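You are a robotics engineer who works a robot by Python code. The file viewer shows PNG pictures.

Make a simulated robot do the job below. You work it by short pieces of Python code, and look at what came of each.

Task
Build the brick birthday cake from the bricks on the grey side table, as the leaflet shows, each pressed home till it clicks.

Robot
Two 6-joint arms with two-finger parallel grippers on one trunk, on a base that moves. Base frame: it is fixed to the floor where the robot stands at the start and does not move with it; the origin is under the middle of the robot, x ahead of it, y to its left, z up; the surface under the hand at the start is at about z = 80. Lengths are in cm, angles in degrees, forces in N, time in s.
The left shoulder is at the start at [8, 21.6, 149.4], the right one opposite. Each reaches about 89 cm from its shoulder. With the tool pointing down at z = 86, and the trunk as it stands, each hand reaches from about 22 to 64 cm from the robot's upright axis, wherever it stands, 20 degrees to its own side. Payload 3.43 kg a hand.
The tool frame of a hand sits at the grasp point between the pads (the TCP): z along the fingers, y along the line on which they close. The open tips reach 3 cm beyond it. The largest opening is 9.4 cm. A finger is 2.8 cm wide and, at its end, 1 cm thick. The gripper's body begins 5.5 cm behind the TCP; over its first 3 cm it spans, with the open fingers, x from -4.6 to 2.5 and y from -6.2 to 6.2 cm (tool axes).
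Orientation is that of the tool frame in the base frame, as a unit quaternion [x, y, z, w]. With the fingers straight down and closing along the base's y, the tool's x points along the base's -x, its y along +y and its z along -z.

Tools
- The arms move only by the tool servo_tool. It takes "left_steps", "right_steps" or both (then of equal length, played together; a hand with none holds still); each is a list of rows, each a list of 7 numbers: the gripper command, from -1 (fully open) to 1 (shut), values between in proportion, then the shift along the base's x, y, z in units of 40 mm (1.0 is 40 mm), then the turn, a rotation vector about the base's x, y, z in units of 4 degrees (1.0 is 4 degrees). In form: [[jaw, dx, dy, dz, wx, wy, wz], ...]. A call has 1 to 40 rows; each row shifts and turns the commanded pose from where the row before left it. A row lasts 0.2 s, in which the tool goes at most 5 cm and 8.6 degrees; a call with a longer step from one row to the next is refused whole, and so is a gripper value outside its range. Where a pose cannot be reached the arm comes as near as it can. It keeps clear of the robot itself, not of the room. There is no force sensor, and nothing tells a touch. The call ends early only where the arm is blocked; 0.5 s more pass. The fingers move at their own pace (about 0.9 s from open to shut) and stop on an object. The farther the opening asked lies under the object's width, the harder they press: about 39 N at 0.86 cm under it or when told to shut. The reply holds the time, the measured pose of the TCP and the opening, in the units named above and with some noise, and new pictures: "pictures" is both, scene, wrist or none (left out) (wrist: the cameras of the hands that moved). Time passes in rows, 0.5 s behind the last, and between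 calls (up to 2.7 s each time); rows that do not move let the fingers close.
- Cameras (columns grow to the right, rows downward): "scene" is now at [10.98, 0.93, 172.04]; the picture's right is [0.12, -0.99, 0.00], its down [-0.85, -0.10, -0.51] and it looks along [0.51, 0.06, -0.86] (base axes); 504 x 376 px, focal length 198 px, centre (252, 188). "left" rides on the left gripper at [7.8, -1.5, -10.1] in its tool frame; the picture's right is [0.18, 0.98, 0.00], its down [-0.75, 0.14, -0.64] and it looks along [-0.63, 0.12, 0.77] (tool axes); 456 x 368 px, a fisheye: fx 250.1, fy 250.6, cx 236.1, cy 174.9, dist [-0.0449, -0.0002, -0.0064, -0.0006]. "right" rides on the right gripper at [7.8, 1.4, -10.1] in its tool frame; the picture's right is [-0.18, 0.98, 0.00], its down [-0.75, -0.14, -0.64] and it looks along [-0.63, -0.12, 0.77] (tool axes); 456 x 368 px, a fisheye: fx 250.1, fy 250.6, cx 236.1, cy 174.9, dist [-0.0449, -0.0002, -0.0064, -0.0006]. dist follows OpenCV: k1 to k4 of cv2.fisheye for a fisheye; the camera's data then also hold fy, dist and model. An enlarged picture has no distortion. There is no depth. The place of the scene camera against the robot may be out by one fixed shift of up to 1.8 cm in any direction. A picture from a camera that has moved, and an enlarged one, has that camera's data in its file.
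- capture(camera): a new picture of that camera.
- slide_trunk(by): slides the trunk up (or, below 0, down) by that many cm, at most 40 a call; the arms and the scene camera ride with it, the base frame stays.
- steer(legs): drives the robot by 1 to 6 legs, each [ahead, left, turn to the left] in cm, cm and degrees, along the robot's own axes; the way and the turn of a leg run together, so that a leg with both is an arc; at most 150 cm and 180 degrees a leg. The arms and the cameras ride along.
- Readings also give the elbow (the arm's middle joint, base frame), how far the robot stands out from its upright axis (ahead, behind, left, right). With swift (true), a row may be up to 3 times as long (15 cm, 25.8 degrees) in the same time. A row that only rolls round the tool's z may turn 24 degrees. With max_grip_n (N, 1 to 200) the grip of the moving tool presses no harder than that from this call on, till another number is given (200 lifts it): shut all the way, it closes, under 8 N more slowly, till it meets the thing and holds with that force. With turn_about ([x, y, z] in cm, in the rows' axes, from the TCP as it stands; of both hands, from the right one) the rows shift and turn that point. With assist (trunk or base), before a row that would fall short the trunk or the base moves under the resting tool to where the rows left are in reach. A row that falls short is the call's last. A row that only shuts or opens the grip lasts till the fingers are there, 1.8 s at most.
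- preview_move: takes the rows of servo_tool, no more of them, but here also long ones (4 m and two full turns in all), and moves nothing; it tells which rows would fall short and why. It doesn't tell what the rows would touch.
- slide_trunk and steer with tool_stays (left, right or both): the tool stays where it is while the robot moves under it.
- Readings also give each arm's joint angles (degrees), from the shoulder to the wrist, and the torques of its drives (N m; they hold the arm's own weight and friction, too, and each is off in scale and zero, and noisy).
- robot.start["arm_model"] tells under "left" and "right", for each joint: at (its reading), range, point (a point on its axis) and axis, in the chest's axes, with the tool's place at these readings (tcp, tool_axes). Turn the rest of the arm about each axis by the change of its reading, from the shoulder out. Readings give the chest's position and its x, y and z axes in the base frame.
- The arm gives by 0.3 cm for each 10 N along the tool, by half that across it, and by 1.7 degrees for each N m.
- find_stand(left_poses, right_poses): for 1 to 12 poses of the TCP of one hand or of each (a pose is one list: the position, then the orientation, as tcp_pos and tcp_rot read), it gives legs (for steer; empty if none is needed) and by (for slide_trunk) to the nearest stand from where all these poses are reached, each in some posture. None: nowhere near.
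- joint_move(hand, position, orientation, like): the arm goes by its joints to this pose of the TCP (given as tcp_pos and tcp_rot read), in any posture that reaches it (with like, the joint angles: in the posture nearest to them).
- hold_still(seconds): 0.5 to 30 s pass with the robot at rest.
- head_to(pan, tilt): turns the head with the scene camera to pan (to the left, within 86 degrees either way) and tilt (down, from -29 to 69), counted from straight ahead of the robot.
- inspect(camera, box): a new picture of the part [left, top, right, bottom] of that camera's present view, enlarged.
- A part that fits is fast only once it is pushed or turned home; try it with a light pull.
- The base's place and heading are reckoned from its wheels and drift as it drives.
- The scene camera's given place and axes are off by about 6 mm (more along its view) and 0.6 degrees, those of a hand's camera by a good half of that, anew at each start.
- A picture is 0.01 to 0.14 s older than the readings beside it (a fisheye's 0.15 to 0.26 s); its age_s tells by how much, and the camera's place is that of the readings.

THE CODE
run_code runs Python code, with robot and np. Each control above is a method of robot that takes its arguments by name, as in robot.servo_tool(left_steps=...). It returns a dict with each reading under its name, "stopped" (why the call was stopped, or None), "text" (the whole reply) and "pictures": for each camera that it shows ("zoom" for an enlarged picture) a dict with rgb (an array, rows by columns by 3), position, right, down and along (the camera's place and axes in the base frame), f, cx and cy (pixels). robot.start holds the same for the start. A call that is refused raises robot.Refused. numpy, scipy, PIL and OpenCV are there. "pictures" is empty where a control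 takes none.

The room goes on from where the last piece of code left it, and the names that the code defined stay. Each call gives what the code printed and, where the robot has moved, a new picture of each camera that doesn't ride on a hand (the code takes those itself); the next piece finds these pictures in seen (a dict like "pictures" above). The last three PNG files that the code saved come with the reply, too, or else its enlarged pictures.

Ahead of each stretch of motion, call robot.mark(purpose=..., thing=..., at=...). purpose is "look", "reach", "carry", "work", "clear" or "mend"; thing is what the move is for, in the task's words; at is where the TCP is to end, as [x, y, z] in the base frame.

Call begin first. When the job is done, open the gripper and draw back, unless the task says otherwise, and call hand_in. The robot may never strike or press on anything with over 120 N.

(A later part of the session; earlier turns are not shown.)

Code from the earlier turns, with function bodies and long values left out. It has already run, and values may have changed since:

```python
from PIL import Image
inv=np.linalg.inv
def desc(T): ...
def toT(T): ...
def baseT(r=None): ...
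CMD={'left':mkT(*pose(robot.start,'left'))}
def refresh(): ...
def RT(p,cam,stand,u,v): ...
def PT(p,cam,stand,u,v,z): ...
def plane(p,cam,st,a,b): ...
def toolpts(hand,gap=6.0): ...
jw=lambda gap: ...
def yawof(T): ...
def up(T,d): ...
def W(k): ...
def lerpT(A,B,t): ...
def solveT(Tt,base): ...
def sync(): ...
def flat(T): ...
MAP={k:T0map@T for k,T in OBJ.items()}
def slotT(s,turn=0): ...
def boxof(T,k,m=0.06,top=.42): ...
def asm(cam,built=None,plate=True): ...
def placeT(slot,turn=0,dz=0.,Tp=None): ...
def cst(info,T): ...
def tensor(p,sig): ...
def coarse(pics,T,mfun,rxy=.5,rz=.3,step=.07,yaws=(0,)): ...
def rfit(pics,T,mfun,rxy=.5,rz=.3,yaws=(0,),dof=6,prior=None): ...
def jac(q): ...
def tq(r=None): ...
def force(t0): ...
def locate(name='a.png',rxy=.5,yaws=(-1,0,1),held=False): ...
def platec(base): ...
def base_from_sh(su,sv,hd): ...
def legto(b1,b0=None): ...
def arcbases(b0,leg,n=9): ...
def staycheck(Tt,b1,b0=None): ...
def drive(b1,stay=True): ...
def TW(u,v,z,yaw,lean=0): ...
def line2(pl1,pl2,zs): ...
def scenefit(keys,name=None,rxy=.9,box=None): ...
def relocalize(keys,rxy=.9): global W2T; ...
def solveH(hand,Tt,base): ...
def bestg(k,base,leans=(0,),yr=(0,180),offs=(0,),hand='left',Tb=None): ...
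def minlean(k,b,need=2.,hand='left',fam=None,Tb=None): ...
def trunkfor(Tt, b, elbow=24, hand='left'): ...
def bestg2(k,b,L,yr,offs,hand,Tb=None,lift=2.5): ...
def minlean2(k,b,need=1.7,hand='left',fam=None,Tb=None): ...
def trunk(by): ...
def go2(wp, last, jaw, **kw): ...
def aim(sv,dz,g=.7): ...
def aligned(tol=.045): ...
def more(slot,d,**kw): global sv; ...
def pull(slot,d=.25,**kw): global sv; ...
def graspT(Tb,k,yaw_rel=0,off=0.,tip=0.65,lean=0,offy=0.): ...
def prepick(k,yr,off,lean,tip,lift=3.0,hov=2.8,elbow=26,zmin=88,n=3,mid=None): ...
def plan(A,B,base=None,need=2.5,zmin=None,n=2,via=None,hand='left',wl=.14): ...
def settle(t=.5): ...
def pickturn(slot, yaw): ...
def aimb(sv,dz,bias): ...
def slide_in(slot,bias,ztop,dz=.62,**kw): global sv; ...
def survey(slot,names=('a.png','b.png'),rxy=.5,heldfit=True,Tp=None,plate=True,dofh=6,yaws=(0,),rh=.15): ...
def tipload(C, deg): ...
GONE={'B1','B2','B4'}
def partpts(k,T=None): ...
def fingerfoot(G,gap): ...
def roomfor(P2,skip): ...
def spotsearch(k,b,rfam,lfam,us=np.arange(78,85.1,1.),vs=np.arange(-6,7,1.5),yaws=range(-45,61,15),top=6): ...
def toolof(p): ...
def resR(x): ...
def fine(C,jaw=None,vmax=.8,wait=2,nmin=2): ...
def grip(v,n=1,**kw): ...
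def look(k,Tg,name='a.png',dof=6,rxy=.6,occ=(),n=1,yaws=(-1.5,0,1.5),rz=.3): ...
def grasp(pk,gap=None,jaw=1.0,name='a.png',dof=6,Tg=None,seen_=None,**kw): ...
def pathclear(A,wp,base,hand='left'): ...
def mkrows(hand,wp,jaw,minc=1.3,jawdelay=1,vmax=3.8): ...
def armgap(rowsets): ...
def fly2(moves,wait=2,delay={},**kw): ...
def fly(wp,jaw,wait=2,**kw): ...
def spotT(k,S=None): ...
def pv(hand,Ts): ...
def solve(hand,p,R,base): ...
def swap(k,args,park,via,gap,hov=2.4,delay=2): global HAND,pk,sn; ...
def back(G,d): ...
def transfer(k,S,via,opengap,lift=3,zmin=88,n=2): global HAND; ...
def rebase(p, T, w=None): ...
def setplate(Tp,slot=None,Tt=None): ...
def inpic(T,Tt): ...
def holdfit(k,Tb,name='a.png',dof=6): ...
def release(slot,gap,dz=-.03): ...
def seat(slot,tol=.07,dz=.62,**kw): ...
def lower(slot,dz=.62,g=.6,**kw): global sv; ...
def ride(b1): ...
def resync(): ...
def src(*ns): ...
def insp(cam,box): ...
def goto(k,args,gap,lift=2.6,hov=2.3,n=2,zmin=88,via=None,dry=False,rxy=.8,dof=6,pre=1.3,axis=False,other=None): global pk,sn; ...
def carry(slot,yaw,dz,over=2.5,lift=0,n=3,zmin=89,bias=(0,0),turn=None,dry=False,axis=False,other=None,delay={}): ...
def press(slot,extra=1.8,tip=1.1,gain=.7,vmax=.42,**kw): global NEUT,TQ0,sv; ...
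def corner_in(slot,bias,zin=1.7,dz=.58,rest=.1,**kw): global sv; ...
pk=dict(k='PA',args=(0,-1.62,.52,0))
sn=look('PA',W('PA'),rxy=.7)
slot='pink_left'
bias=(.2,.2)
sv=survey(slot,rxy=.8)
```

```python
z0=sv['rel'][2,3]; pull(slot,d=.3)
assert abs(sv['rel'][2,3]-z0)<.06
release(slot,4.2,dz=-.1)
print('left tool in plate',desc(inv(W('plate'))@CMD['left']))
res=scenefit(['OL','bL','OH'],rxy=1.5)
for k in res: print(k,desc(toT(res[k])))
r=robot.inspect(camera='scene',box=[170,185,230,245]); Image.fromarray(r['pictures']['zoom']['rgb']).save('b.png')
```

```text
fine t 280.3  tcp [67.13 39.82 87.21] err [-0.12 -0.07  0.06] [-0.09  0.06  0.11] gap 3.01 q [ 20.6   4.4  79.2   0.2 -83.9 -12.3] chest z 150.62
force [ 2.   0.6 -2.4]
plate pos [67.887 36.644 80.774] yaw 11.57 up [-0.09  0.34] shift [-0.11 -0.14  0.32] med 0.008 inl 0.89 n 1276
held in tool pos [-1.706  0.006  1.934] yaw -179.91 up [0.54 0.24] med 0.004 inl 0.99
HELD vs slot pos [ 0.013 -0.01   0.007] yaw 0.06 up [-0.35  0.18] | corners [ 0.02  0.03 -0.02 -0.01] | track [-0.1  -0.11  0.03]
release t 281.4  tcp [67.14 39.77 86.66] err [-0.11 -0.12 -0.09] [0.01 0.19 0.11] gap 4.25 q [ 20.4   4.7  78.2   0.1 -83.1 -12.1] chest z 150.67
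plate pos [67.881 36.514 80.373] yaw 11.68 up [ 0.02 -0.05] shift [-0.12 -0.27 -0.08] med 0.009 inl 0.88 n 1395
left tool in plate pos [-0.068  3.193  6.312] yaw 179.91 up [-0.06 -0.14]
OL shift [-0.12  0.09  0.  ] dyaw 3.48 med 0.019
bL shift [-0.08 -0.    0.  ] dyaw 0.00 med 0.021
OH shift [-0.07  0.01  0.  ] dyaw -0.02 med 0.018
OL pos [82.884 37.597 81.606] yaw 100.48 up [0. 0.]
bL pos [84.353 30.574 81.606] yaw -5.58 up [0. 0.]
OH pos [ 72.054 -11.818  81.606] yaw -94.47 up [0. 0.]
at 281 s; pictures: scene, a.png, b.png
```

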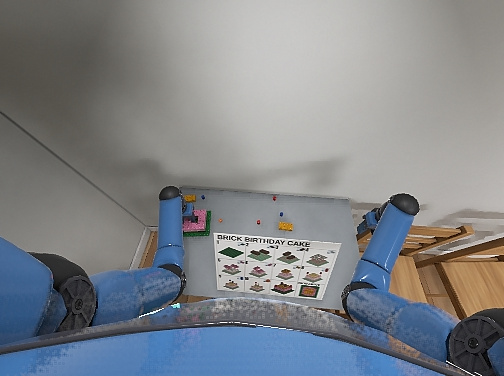

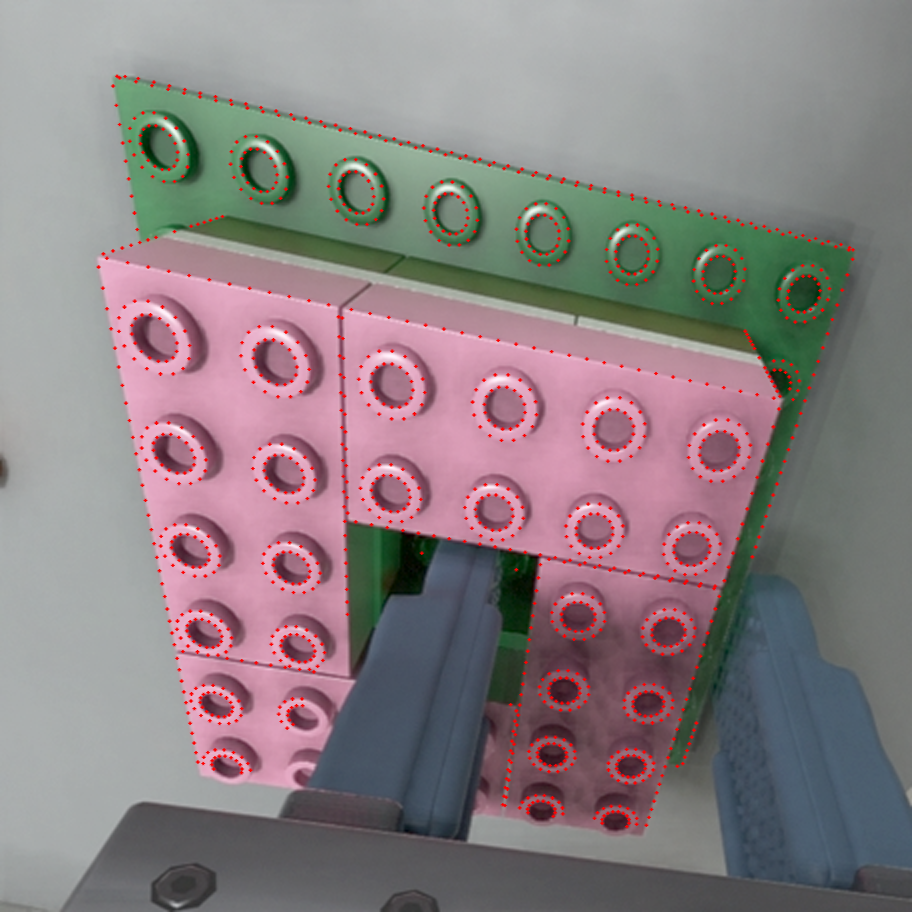

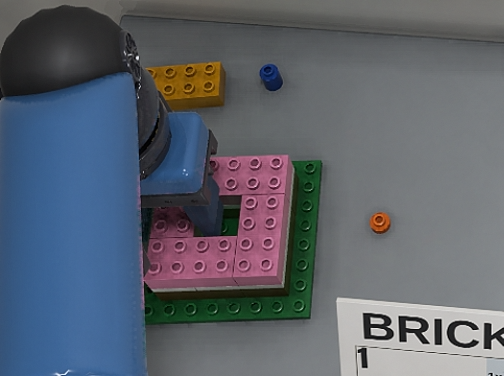

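```python
MAP['OL']=toT(res['OL']); MAP['bL']=toT(res['bL']); b=baseT(); print(b)
for L in(0,2,4,6,8):
    G=graspT(MAP['OL'],'OL',270,0,.6,L); print('OL',L,solveT(G,b),trunkfor(G,b,24))
for L in(3,0,-3,-6,-9):
    G=graspT(MAP['OH'],'OH',90,0,.6,L); tz=trunkfor(G,b,24); print('OH',L,solveT(G,b)[1:],tz,solveT(G,b[:3]+[tz]),solveT(up(G,2.4),b[:3]+[min(150.65,tz+2.4)])[1:])
```

```text
[np.float64(26.089076051692658), np.float64(0.33256465198959384), np.float64(-1.3917921181244584), np.float64(150.63051249766565)]
OL 0 (None, np.float64(-13.197222995489994), 3.0) 149.17089883642961
OL 2 (None, np.float64(-10.076048903938073), 3.0) 150.10947690297962
OL 4 (array([ 19.879,  33.646,  27.56 ,   0.661, -57.27 ,  -8.345]), np.float64(9.560118618941942), np.float64(2.696735453582454)) 150.65
OL 6 (array([ 20.015,  30.3  ,  33.676,   0.999, -58.063,  -8.627]), np.float64(15.676102972817972), np.float64(3.020411064203961)) 150.65
OL 8 (array([ 20.155,  27.679,  38.191,   1.354, -57.983,  -8.921]), np.float64(20.190853567777616), np.float64(3.3480820353936225)) 150.65
OH 3 (np.float64(8.349038062009512), np.float64(1.4363313099723714)) 150.65 (array([-41.245,  34.361,  26.161,  -2.17 , -58.197,  39.295]), np.float64(8.161271182196202), np.float64(1.4603191482894244)) (np.float64(23.082109465274826), np.float64(1.3882714030456764))
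OH 0 (np.float64(-11.24755709646685), 3.0) 149.76068070337294 (array([-40.372,  36.457,  24.   ,   0.011, -60.472,  37.31 ]), np.float64(6.000000284021752), np.float64(2.19154501296176)) (np.float64(17.344218476610124), np.float64(2.501185241275275))
OH -3 (np.float64(-14.765584605082012), 3.0) 148.68662556737243 (array([-39.533,  37.713,  24.   ,   1.992, -64.155,  35.57 ]), np.float64(6.000000284021937), np.float64(2.493678970408574)) (np.float64(10.075083386075889), np.float64(3.9116756223819555))
OH -6 (np.float64(-18.564169458159867), 3.0) 147.48705762243952 (array([-38.728,  39.011,  24.   ,   3.781, -67.951,  34.101]), np.float64(6.000000284021937), np.float64(2.816609045679769)) (np.float64(6.000000284021937), np.float64(4.739217865110741))
OH -9 (np.float64(-22.62307522035691), 3.0) 146.16081148962218 (array([-37.958,  40.352,  24.   ,   5.415, -71.845,  32.877]), np.float64(6.000000284021937), np.float64(2.730745683977882)) (np.float64(6.000000284021937), np.float64(4.943897756591029))
at 281 s; pictures: none, as the robot has not moved
```

```python
THING='orange brick'
goto('OL',(270,0,.64,4.5),7.6,lift=3.0,hov=2.3,n=1,zmin=89.5,rxy=1.0)
```

```text
[array([70.1, 34. , 89.7]), array([76.4, 35.8, 89.5]), array([82.6, 37.6, 87.2]), array([82.6, 37.6, 85.9])] (7, np.float64(24.5), np.float64(2.8)) every row is in reach
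at grasp (array([ 19.912,  32.579,  29.64 ,   0.743, -57.788,  -8.411]), np.float64(11.639719110717493), np.float64(2.777257225506338))
left 7 rows, minclear 2.8
arm gap 31.1
left t 283.3  tcp [79.44 44.21 85.77] err [ 0.   -0.26 -0.18] [-0.14 -0.03  0.06] gap 7.63 q [ 19.7  28.1  42.2   0.8 -66.   -8.1] chest z 150.67
OL pos [79.848 44.562 81.813] yaw 105.11 up [-0.42 -0.14] | shift [0.17 0.03 0.17] med 0.004 inl 1.00 n 452
rel to tool pos [-0.209  0.192  4.12 ] yaw 90.28 up [-4.01 -0.07]
at 283 s; pictures: scene, a.png
```

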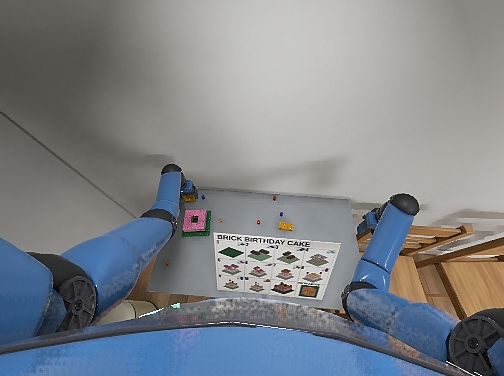

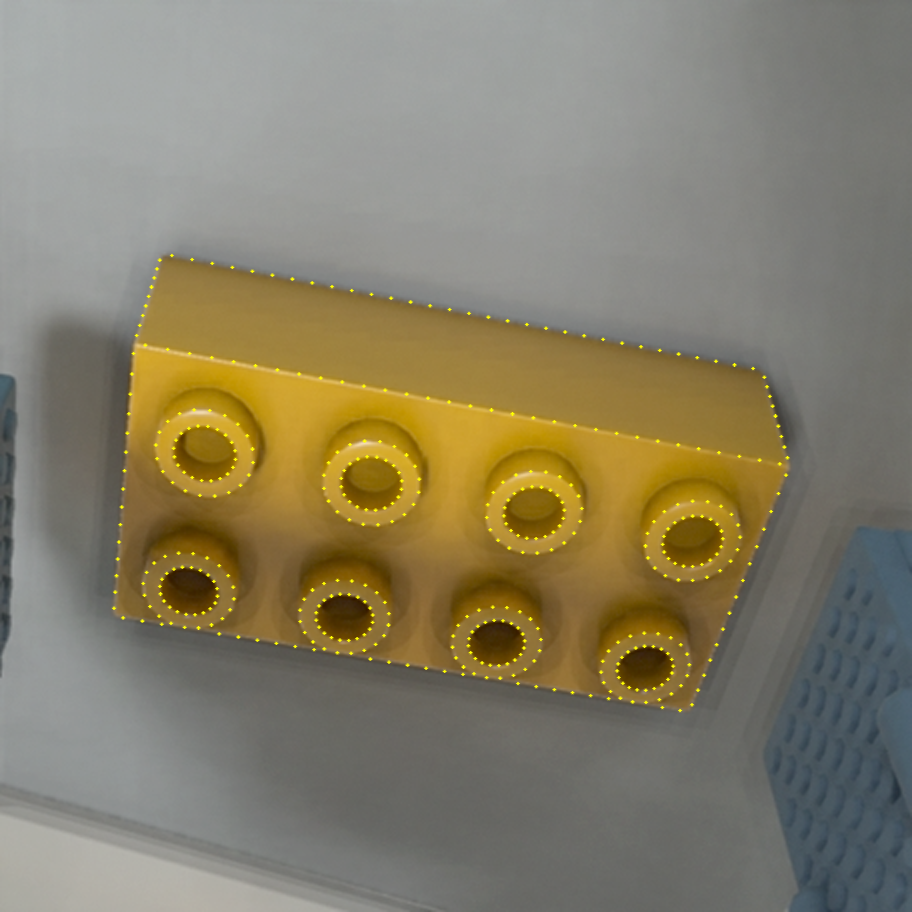

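```python
T,info,p=look('bL',W('bL'),name='b.png',dof=3,rxy=.8); print('bL in tool',(inv(toolof(p))@T)[:3,3].round(2))
assert abs((inv(toolof(p))@T)[1,3])>6.5
Th=grasp(pk,seen_=sn)
```

```text
bL pos [82.029 37.677 81.601] yaw -0.82 up [0. 0.] | shift [ 0.3   0.02 -0.04] med 0.006 inl 0.83 n 48
bL in tool [-0.47 -7.02  4.36]
to go [ 0.2   0.25 -2.08]
fine t 284.3  tcp [79.68 44.61 83.83] err [ 0.04 -0.11 -0.04] [-0.19 -0.38 -0.29] gap 7.63 q [ 20.1  32.8  29.7   1.  -57.8  -9.1] chest z 150.67
grip t 285.6  tcp [79.67 44.58 83.87] err [ 0.03 -0.14  0.  ] [-0.08 -0.36 -0.28] gap 6.23 q [ 20.   32.6  30.2   1.  -58.1  -9. ] chest z 150.67
OL pos [79.795 44.469 81.796] yaw 105.21 up [-0.48 -0.21] | shift [-0.1  -0.02 -0.18] med 0.006 inl 0.99 n 417
in tool pos [0.036 0.009 2.198] yaw 89.68 up [-4.36 -0.16] gap 6.23 tips above underside 0.93
at 286 s; pictures: scene, b.png, a.png
```

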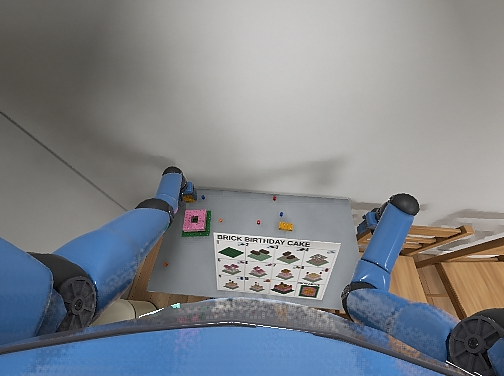

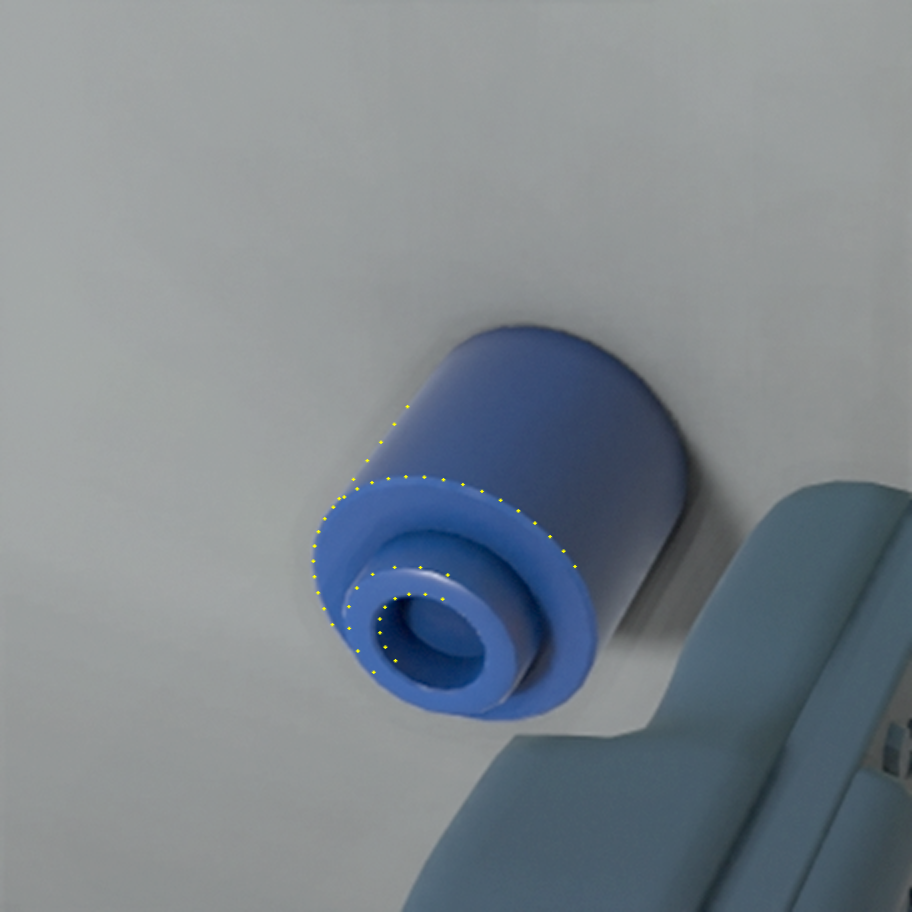

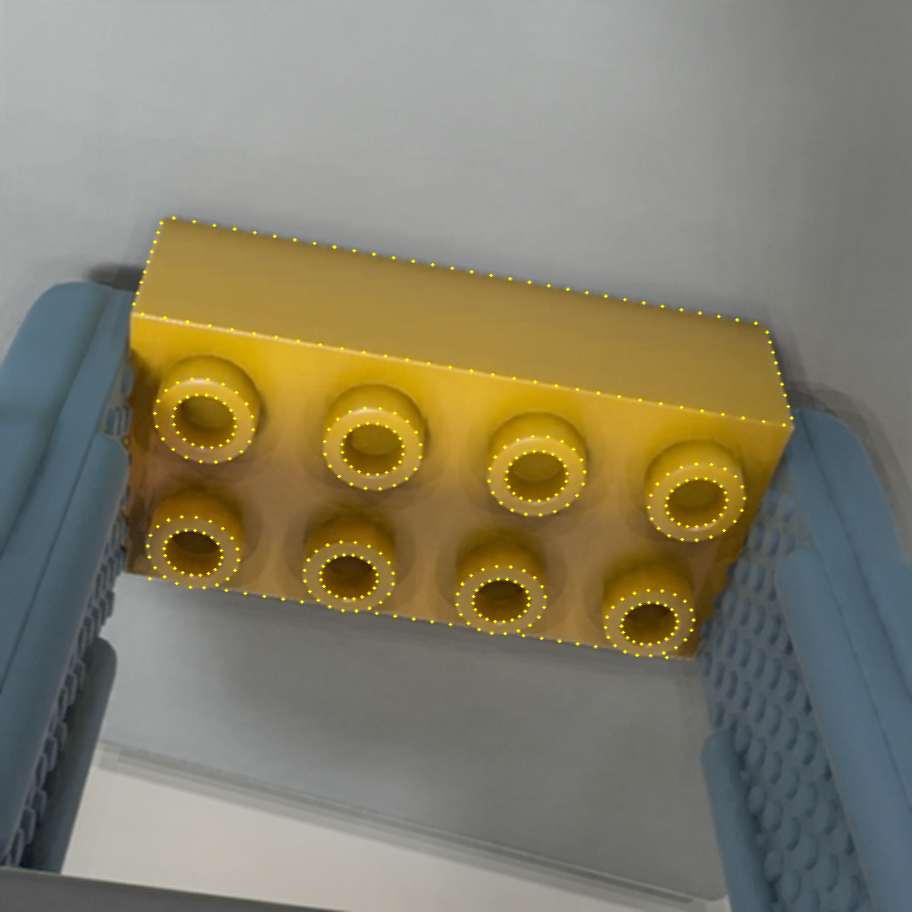

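```python
GONE.add('OL'); slot='orange_far'
carry(slot,6,1.9,over=.7,lift=4.2,n=1,zmin=91)
sv=survey(slot,rxy=.8); print(sv['ok'])
```

```text
path (7, np.float64(20.2), np.float64(2.6)) [array([82.9, 37.8, 88. ]), array([77.4, 34.4, 91. ]), array([72. , 31. , 91.6]), array([72. , 31. , 90.9])] tool at plate [ 1.47 -0.   10.49]
left 7 rows, minclear 2.6
arm gap 31.1
left t 288.1  tcp [69.32 36.83 90.9 ] err [-0.09 -0.24 -0.04] [-0.12 -0.47  0.24] gap 6.23 q [ 15.9   2.1  88.8   0.9 -86.1  -7.9] chest z 150.69
plate pos [67.96  36.549 80.399] yaw 11.66 up [ 0.04 -0.08] shift [-0.01 -0.22 -0.04] med 0.008 inl 0.86 n 1554
held in tool pos [0.039 0.006 2.582] yaw 90.03 up [-3.45 -0.58] med 0.005 inl 0.97
HELD vs slot pos [0.13  0.021 1.529] yaw -0.15 up [-0.22  1.46] | corners [1.5  1.58 1.48 1.56] | track [-0.1  -0.11 -0.03]
True
at 288 s; pictures: scene, a.png, b.png
```

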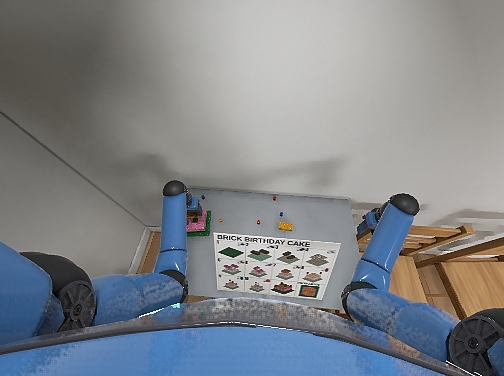

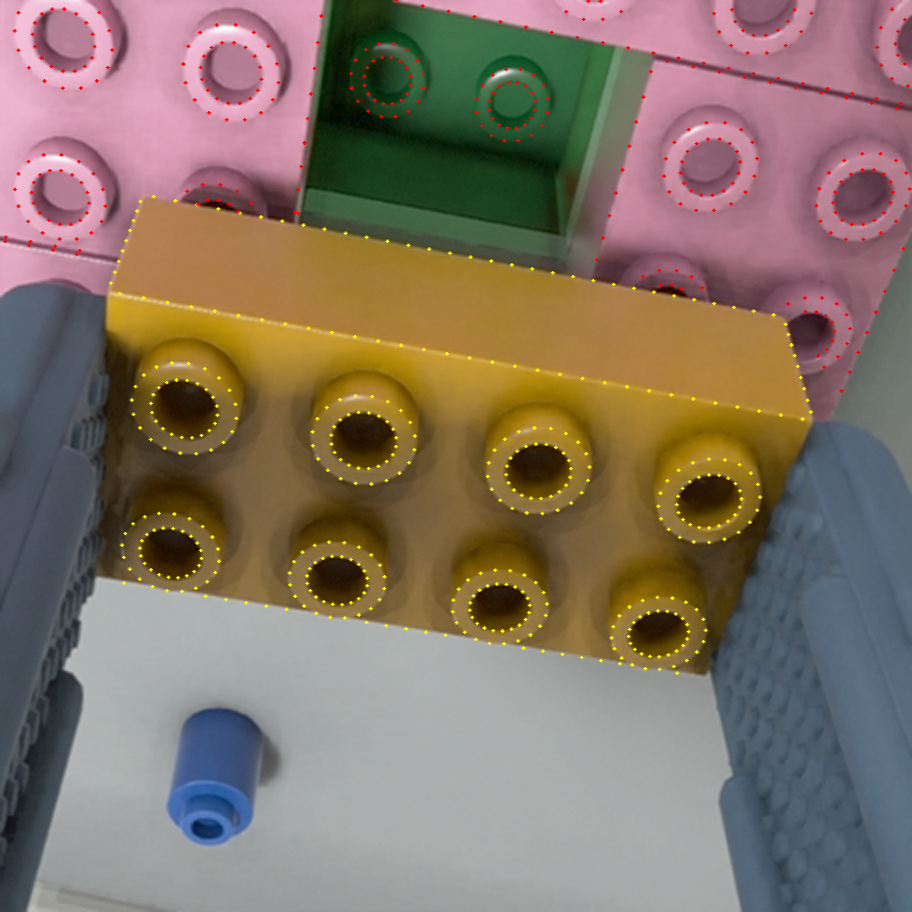

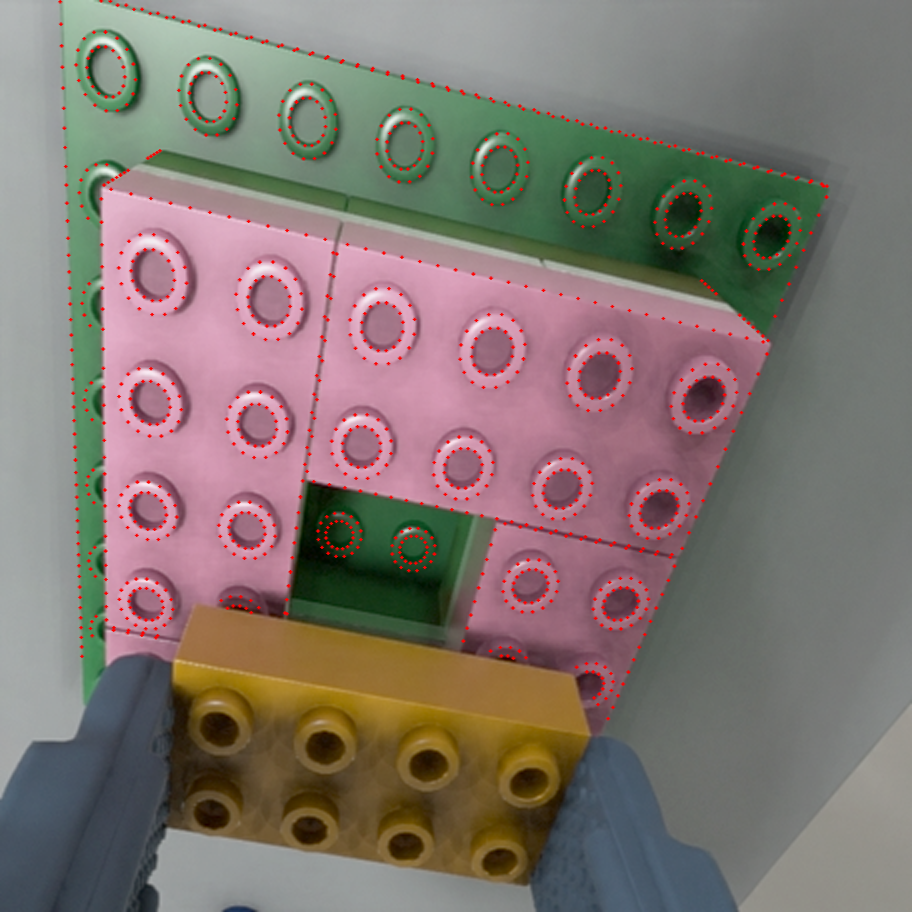

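```python
sv=survey(slot,names=(),rxy=.4)
p=robot.capture(camera='left'); print(p['time'],p['left_finger_gap']); Image.fromarray(p['pictures']['left']['rgb']).resize((912,736),Image.LANCZOS).save('a.png')
```

```text
plate pos [67.959 36.548 80.398] yaw 11.65 up [ 0.05 -0.07] shift [-0.01 -0.23 -0.04] med 0.008 inl 0.86 n 1532
held in tool pos [0.033 0.005 2.594] yaw 90.01 up [-3.5  -0.67] med 0.005 inl 0.98
HELD vs slot pos [0.13  0.015 1.519] yaw -0.11 up [-0.3   1.43] | corners [1.5  1.58 1.46 1.54] | track [-0.1  -0.11 -0.03]
Traceback (most recent call last):
  File "code177", line 2, in <module>
    p=robot.capture(camera='left'); print(p['time'],p['left_finger_gap']); Image.fromarray(p['pictures']['left']['rgb']).resize((912,736),Image.LANCZOS).save('a.png')
                                          ~^^^^^^^^
KeyError: 'time'
at 288 s; pictures: 903_zoom.png, 904_zoom.png
```

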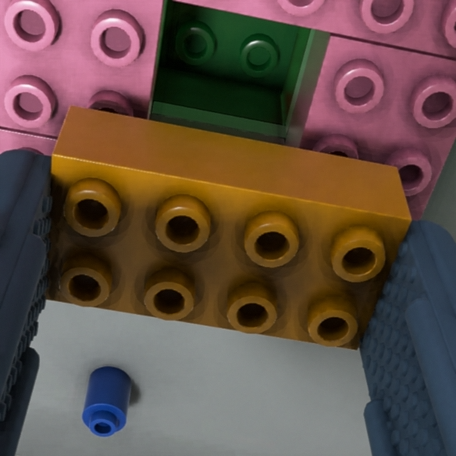

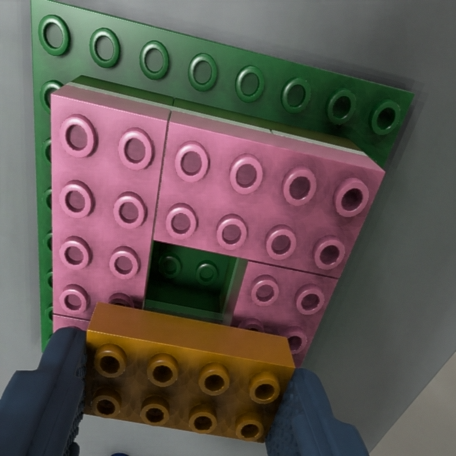

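```python
setplate(sv['Tp'],slot)
fine([aim(sv,1.1,.85),aim(sv,.64,.85)],vmax=.55); sv=survey(slot,names=('a.png',),rxy=.35,rh=.3); setplate(sv['Tp'],slot); aligned(.06)
```

```text
fine t 289.2  tcp [69.39 36.77 90.13] err [-0.1  -0.19  0.07] [ 0.36 -0.22  0.13] gap 6.23 q [ 15.5   3.   86.2   0.6 -85.8  -7.4] chest z 150.69
plate pos [67.91  36.53  80.392] yaw 11.60 up [0.1  0.03] shift [-0.15 -0.12 -0.04] med 0.008 inl 0.87 n 1489
held in tool pos [0.041 0.003 2.583] yaw 89.98 up [-3.33 -0.67] med 0.005 inl 0.99
HELD vs slot pos [-0.078  0.038  0.695] yaw -0.08 up [-0.41  0.31] | corners [0.71 0.73 0.66 0.68] | track [-0.14 -0.21  0.  ]
stud errors [0.069 0.071]
at 289 s; pictures: scene, a.png
```

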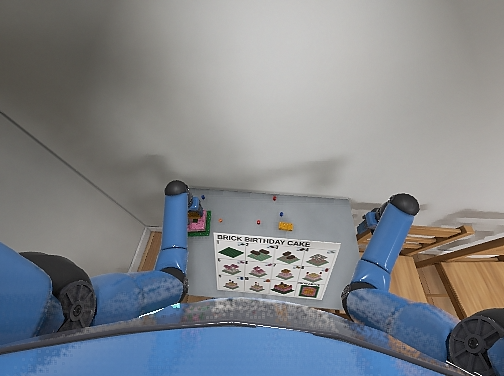

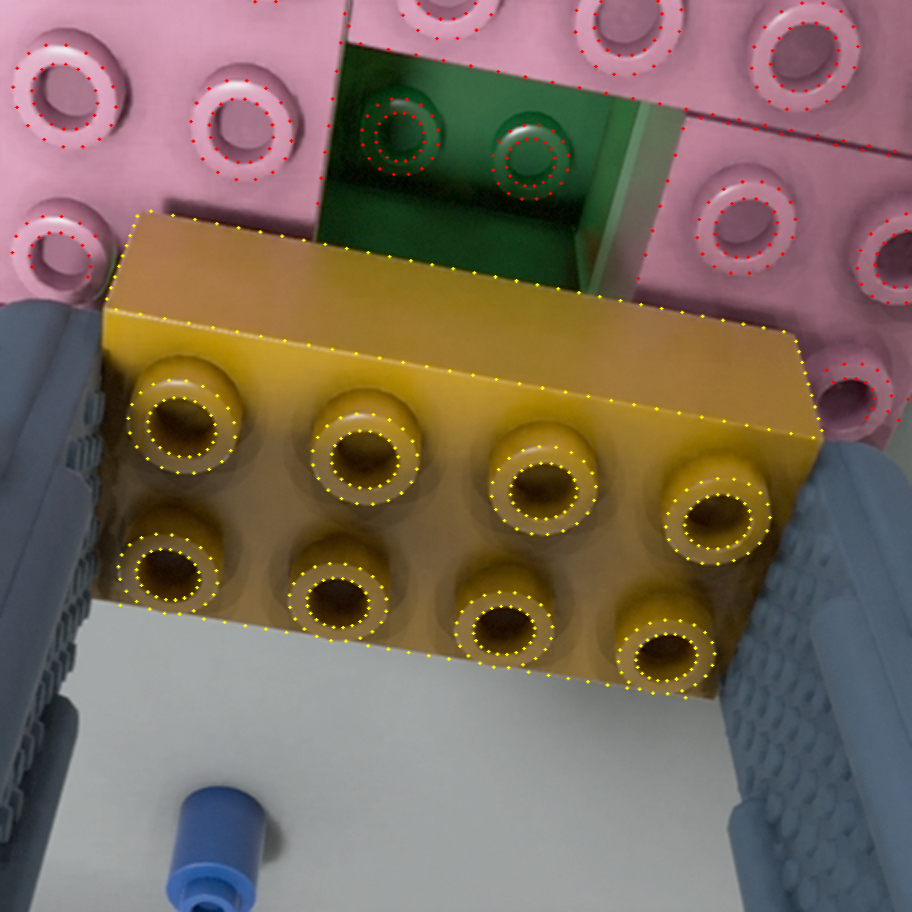

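```python
press(slot,extra=1.8,gain=.55,tip=0,rh=.5)
```

```text
fine t 290.9  tcp [69.37 36.85 89.32] err [-0.16 -0.15  1.75] [-0.18 -0.51 -0.13] gap 6.23 q [ 15.9   4.2  83.    1.1 -84.   -8. ] chest z 150.74
force [  8.6   1.1 -39.7]
plate pos [67.932 36.618 80.462] yaw 11.47 up [ 0.16 -0.14] shift [-0.13 -0.12  0.08] med 0.008 inl 0.86 n 1460
held in tool pos [0.035 0.005 2.586] yaw 89.96 up [-3.38 -0.69] med 0.005 inl 0.99
HELD vs slot pos [ 0.001 -0.005  0.023] yaw -0.08 up [-0.03  0.39] | corners [0.01 0.04 0.01 0.03] | track [-0.14 -0.09  1.9 ]
at 291 s; pictures: scene, a.png
```

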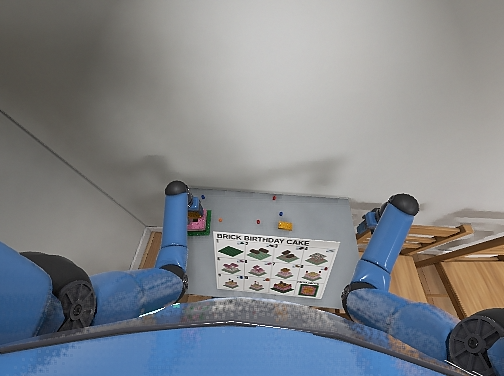

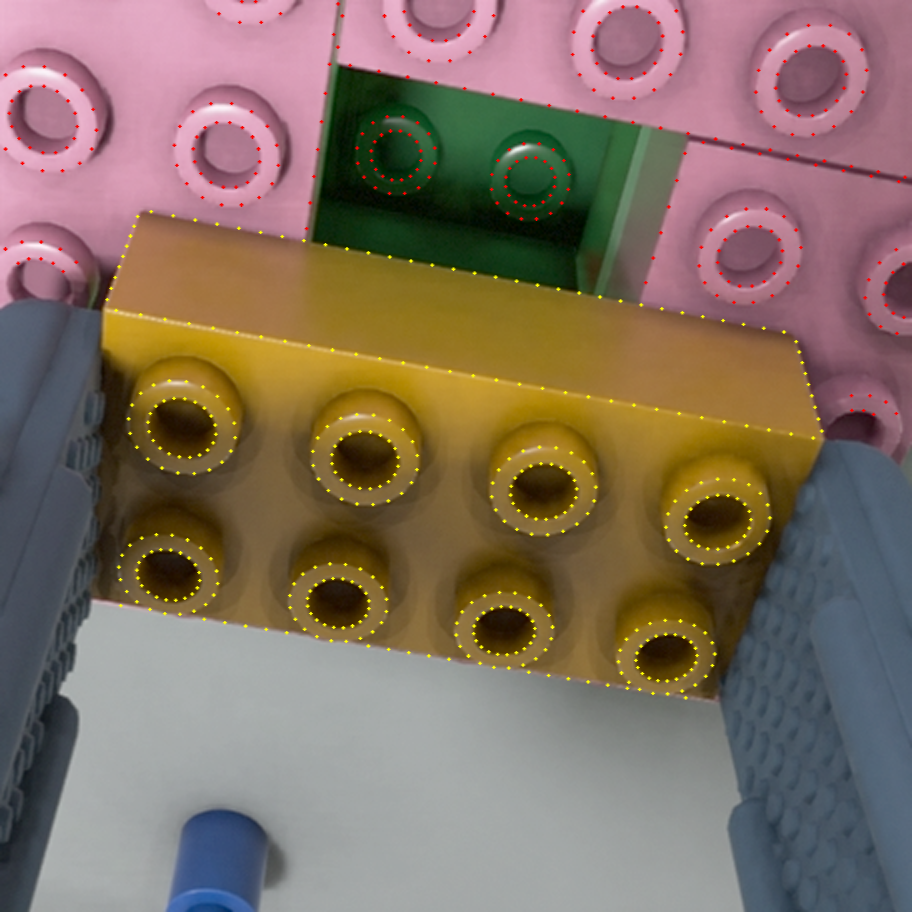

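```python
z0=sv['rel'][2,3]; pull(slot,d=.3)
assert abs(sv['rel'][2,3]-z0)<.06
release(slot,7.5,dz=-.1)
b=baseT()
for L_ in(1,2,2.5):
    G=graspT(MAP['OH'],'OH',90,0,.62,L_); tz=trunkfor(G,b,24); print('OH',L_,solveT(G,b),tz,solveT(up(G,2.3),b)[1:])
pk=prepick('OH',90,0,0,.62,lift=2.4,hov=2.3,elbow=25,zmin=89.5,n=3)
for T in pk['wp']: print(desc(toT(T)),solveT(toT(T),b)[1:])
```

```text
fine t 292.2  tcp [69.44 36.89 89.5 ] err [-0.06 -0.11 -0.17] [ 0.14 -0.24 -0.35] gap 6.23 q [ 15.5   3.4  84.9   0.8 -84.8  -7.6] chest z 150.53
force [ 2.2  1.8 -0. ]
plate pos [67.977 36.495 80.541] yaw 11.49 up [ 0.37 -0.31] shift [-0.08 -0.25  0.16] med 0.008 inl 0.86 n 1459
held in tool pos [0.037 0.004 2.583] yaw 89.95 up [-3.43 -0.69] med 0.005 inl 0.99
HELD vs slot pos [ 0.001 -0.005  0.027] yaw -0.08 up [-0.    0.31] | corners [0.02 0.04 0.02 0.04] | track [-0.02 -0.23 -0.13]
release t 293.5  tcp [69.61 37.05 89.23] err [ 0.11  0.05 -0.04] [ 0.04 -0.48 -0.12] gap 7.54 q [ 15.8   3.4  84.1   1.  -84.1  -7.8] chest z 150.53
plate pos [68.026 36.581 80.343] yaw 11.51 up [ 0.16 -0.06] shift [-0.04 -0.16 -0.04] med 0.011 inl 0.82 n 1480
OH 1 (array([-40.71 ,  38.151,  19.073,  -0.721, -56.449,  38.048]), np.float64(1.0727915298954258), np.float64(2.6419761308729317)) 150.15016851692513 (np.float64(19.81078043295149), np.float64(1.9783691707627646))
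OH 2 (array([-41.001,  35.541,  24.275,  -1.434, -58.262,  38.682]), np.float64(6.27507090149183), np.float64(1.8600175654882785)) 150.51481904364869 (np.float64(21.68557327205224), np.float64(1.6241521997796369))
OH 2.5 (array([-41.148,  34.589,  26.119,  -1.792, -58.767,  38.995]), np.float64(8.119443996169352), np.float64(1.554876365955204)) 150.65 (np.float64(22.55989201375302), np.float64(1.4456528280445786))
G [-40.422  36.058  25.      0.011 -61.073  37.361] 7.0 2.09
Hv arm [-40.422  30.613  39.827   0.01  -70.454  37.363] 21.8 1.63
Hi [-40.422  31.993  35.735   0.011 -67.743  37.362] 17.7 2.36
drop 0.81 path (15, np.float64(17.7), np.float64(2.4)) [array([72.1, 30.9, 91.6]), array([74.2, 19.3, 93.9]), array([75.8,  7.6, 94.7]), array([76.6, -3.5, 91.2]), array([ 72.1, -11.8,  85.8])]
pos [72.113 30.934 91.626] yaw -173.26 up [ 3.18 -0.05] (np.float64(25.78035328027906), np.float64(8.10111750122606))
pos [74.179 19.289 93.95 ] yaw -176.07 up [1.73 0.18] (np.float64(20.67149374419897), np.float64(3.3539557072788533))
pos [75.826  7.65  94.68 ] yaw -178.87 up [0.42 0.46] (np.float64(19.983616964259213), np.float64(2.7239342056034612))
pos [76.6   -3.494 91.229] yaw 178.35 up [-0.61  0.63] (np.float64(30.519680995850422), np.float64(3.1185571006904125))
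pos [ 72.124 -11.833  85.796] yaw 175.56 up [0. 0.] (np.float64(17.73469619216131), np.float64(2.360950061978736))
at 294 s; pictures: scene, a.png
```

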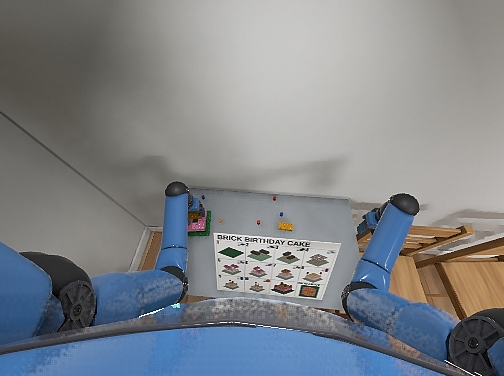

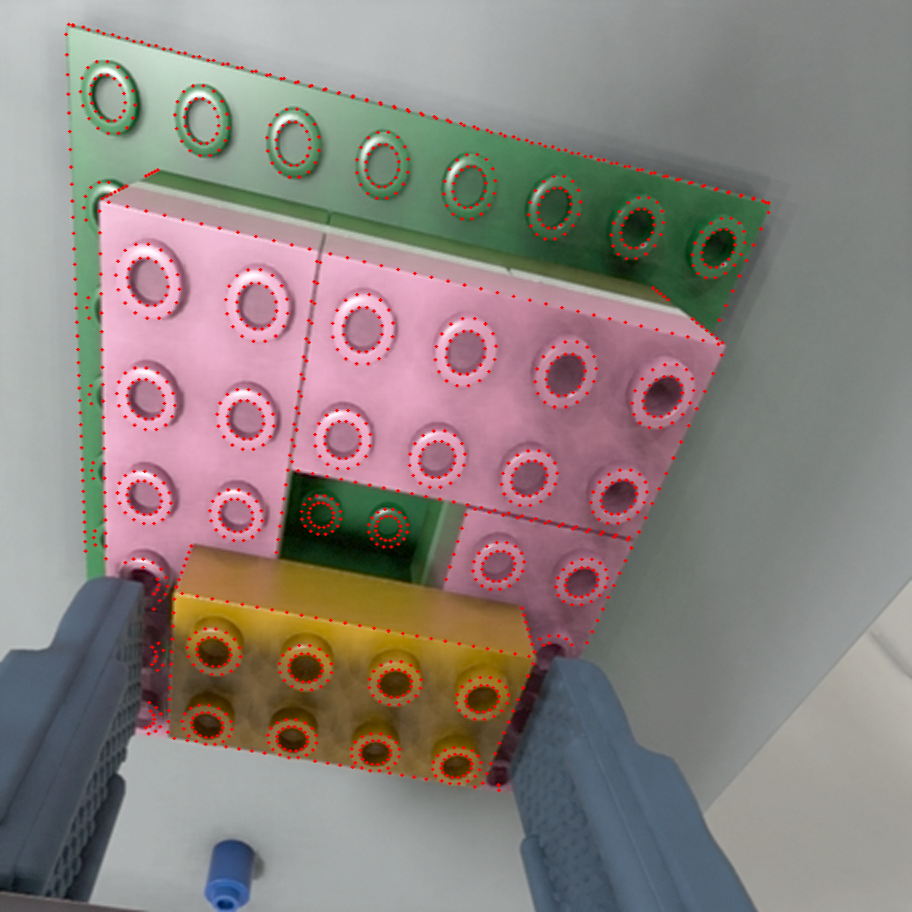

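```python
wp=goto('OH',(90,0,.62,1.7),7.6,lift=2.3,hov=2.2,n=3,zmin=89.5,dry=True,pre=1.2)
goto('OH',(90,0,.62,1.7),7.6,lift=2.3,hov=2.2,n=3,zmin=89.5,pre=1.2)
```

```text
[array([72.1, 30.9, 91.5]), array([74. , 19.4, 94.4]), array([75.6,  7.8, 94.6]), array([77.1, -3.8, 92. ]), array([ 72. , -11.8,  86.9]), array([ 72. , -11.8,  85.7])] (16, np.float64(20.2), np.float64(1.7)) every row is in reach
at grasp (array([-40.913,  36.191,  23.   ,  -1.22 , -57.87 ,  38.494]), np.float64(5.000495797153675), np.float64(2.0623048138550937))
[array([72.1, 30.9, 91.5]), array([74. , 19.4, 94.4]), array([75.6,  7.8, 94.6]), array([77.1, -3.8, 92. ]), array([ 72. , -11.8,  86.9]), array([ 72. , -11.8,  85.7])] (16, np.float64(20.2), np.float64(1.7)) every row is in reach
at grasp (array([-40.913,  36.191,  23.   ,  -1.22 , -57.87 ,  38.494]), np.float64(5.000495797153675), np.float64(2.0623048138550937))
left 16 rows, minclear 1.7
arm gap 19.9
left t 297.3  tcp [73.06 -5.62 85.79] err [ 0.1  -0.    0.01] [-0.12 -0.25 -0.2 ] gap 7.54 q [-40.8  29.9  39.1  -1.3 -67.4  38.1] chest z 150.54
OH pos [72.99  -5.756 81.613] yaw -89.48 up [-0.08 -0.31] | shift [-0.07 -0.14 -0.03] med 0.006 inl 0.90 n 447
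rel to tool pos [ 0.057 -0.14   4.087] yaw -90.30 up [-1.92 -0.29]
at 297 s; pictures: scene, a.png
```

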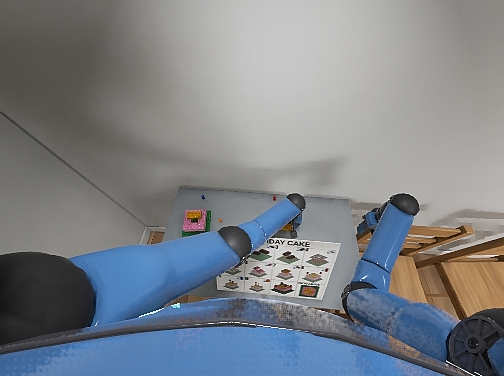

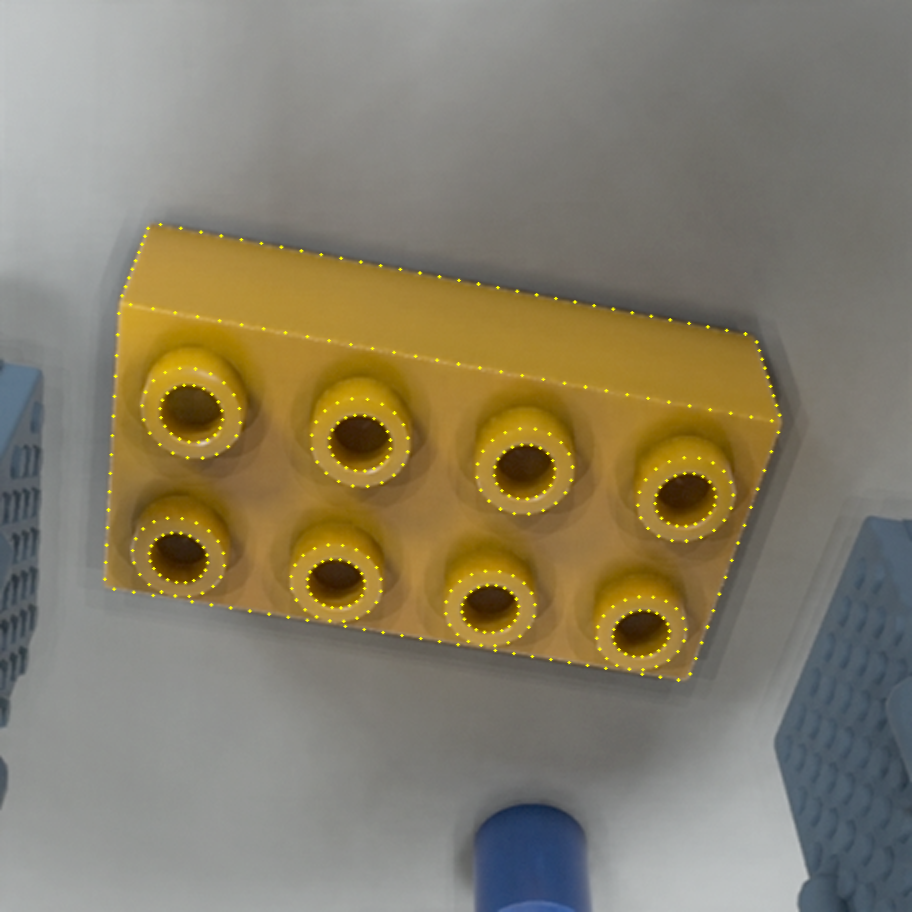

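```python
Th=grasp(pk,seen_=sn)
```

```text
to go [-0.01 -0.15 -2.16]
fine t 298.4  tcp [72.93 -5.75 83.48] err [-0.02  0.02 -0.14] [-0.01 -0.13  0.17] gap 7.54 q [-41.   36.7  21.7  -1.4 -56.9  39.1] chest z 150.54
grip t 299.6  tcp [72.82 -5.9  83.68] err [-0.13 -0.13  0.06] [-0.01 -0.13  0.17] gap 6.23 q [-41.1  36.7  21.8  -1.4 -57.   39.2] chest z 150.54
OH pos [73.01  -5.858 81.547] yaw -88.97 up [ 0.01 -0.18] | shift [0.14 0.01 0.01] med 0.005 inl 0.95 n 394
in tool pos [-0.166  0.011  1.928] yaw -90.26 up [-2.01 -0.19] gap 6.23 tips above underside 0.66
at 300 s; pictures: scene, a.png
```

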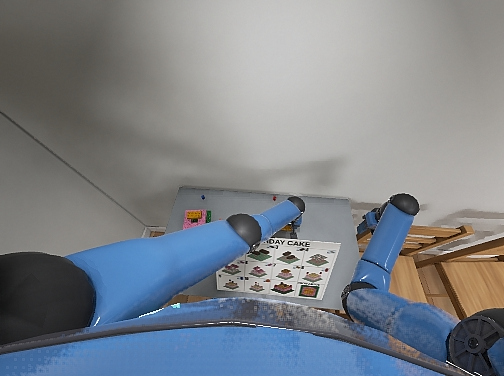

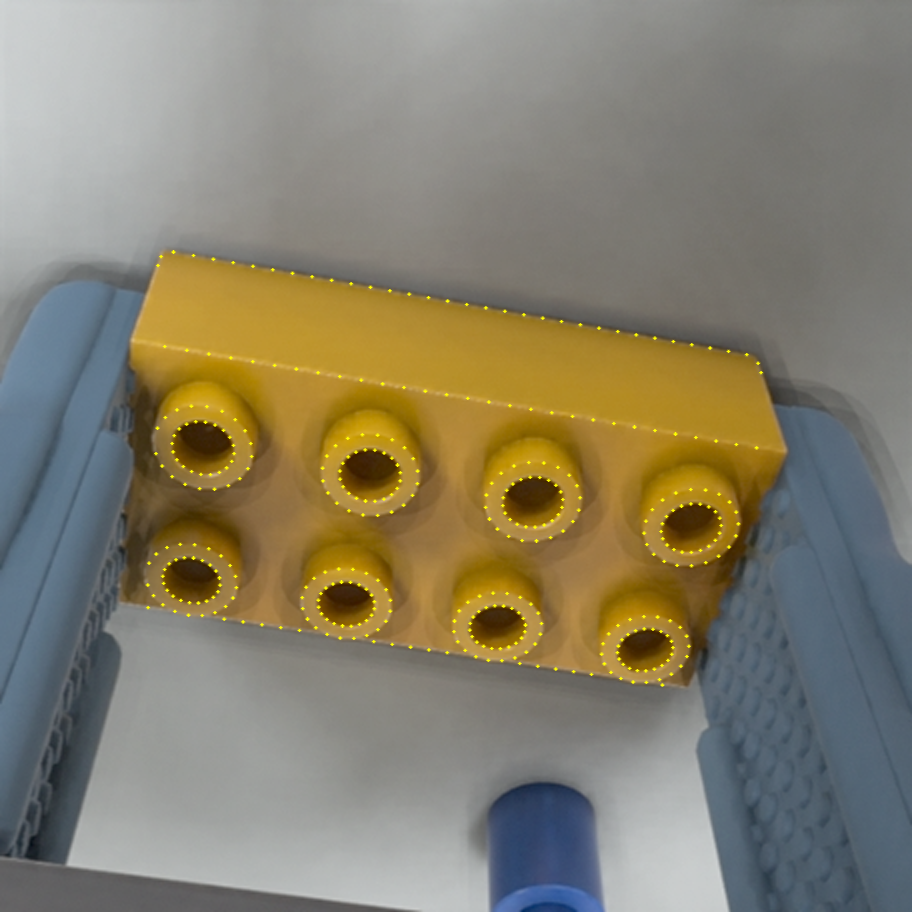

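```python
GONE.add('OH'); slot='orange_near'; bias=(-.3,0)
wp=carry(slot,6,2.6,over=.7,lift=3.3,n=3,zmin=91,bias=bias,dry=True)
carry(slot,6,2.6,over=.7,lift=3.3,n=3,zmin=91,bias=bias)
sv=survey(slot,rxy=.8,rh=.4); print(sv['ok'])
```

```text
path (16, np.float64(17.4), np.float64(1.8)) [array([ 72. , -12. ,  86.9]), array([75.9, -5.4, 92.1]), array([72.9,  6.7, 94.7]), array([71.8, 19.1, 94.2]), array([68.5, 30.5, 92.1]), array([68.5, 30.5, 91.4])] tool at plate [-2.13 -0.   10.92]
path (16, np.float64(17.4), np.float64(1.8)) [array([ 72. , -12. ,  86.9]), array([75.9, -5.4, 92.1]), array([72.9,  6.7, 94.7]), array([71.8, 19.1, 94.2]), array([68.5, 30.5, 92.1]), array([68.5, 30.5, 91.4])] tool at plate [-2.13 -0.   10.92]
left 16 rows, minclear 1.8
arm gap 19.8
left t 303.8  tcp [65.96 36.22 91.29] err [ 0.04 -0.04 -0.11] [0.18 0.32 0.23] gap 6.23 q [ 16.2  -1.8  93.9   0.2 -90.4  -8.1] chest z 150.54
plate pos [67.996 36.666 80.359] yaw 11.57 up [-0.02 -0.17] shift [-0.01 -0.02 -0.12] med 0.008 inl 0.88 n 1348
held in tool pos [-0.163  0.006  1.919] yaw -90.07 up [-1.96  0.15] med 0.004 inl 0.97
HELD vs slot pos [-0.086 -0.329  2.615] yaw -0.02 up [-0.23  0.19] | corners [2.62 2.63 2.6  2.61] | track [-0.05  0.02 -0.12]
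True
at 304 s; pictures: scene, a.png, b.png
```

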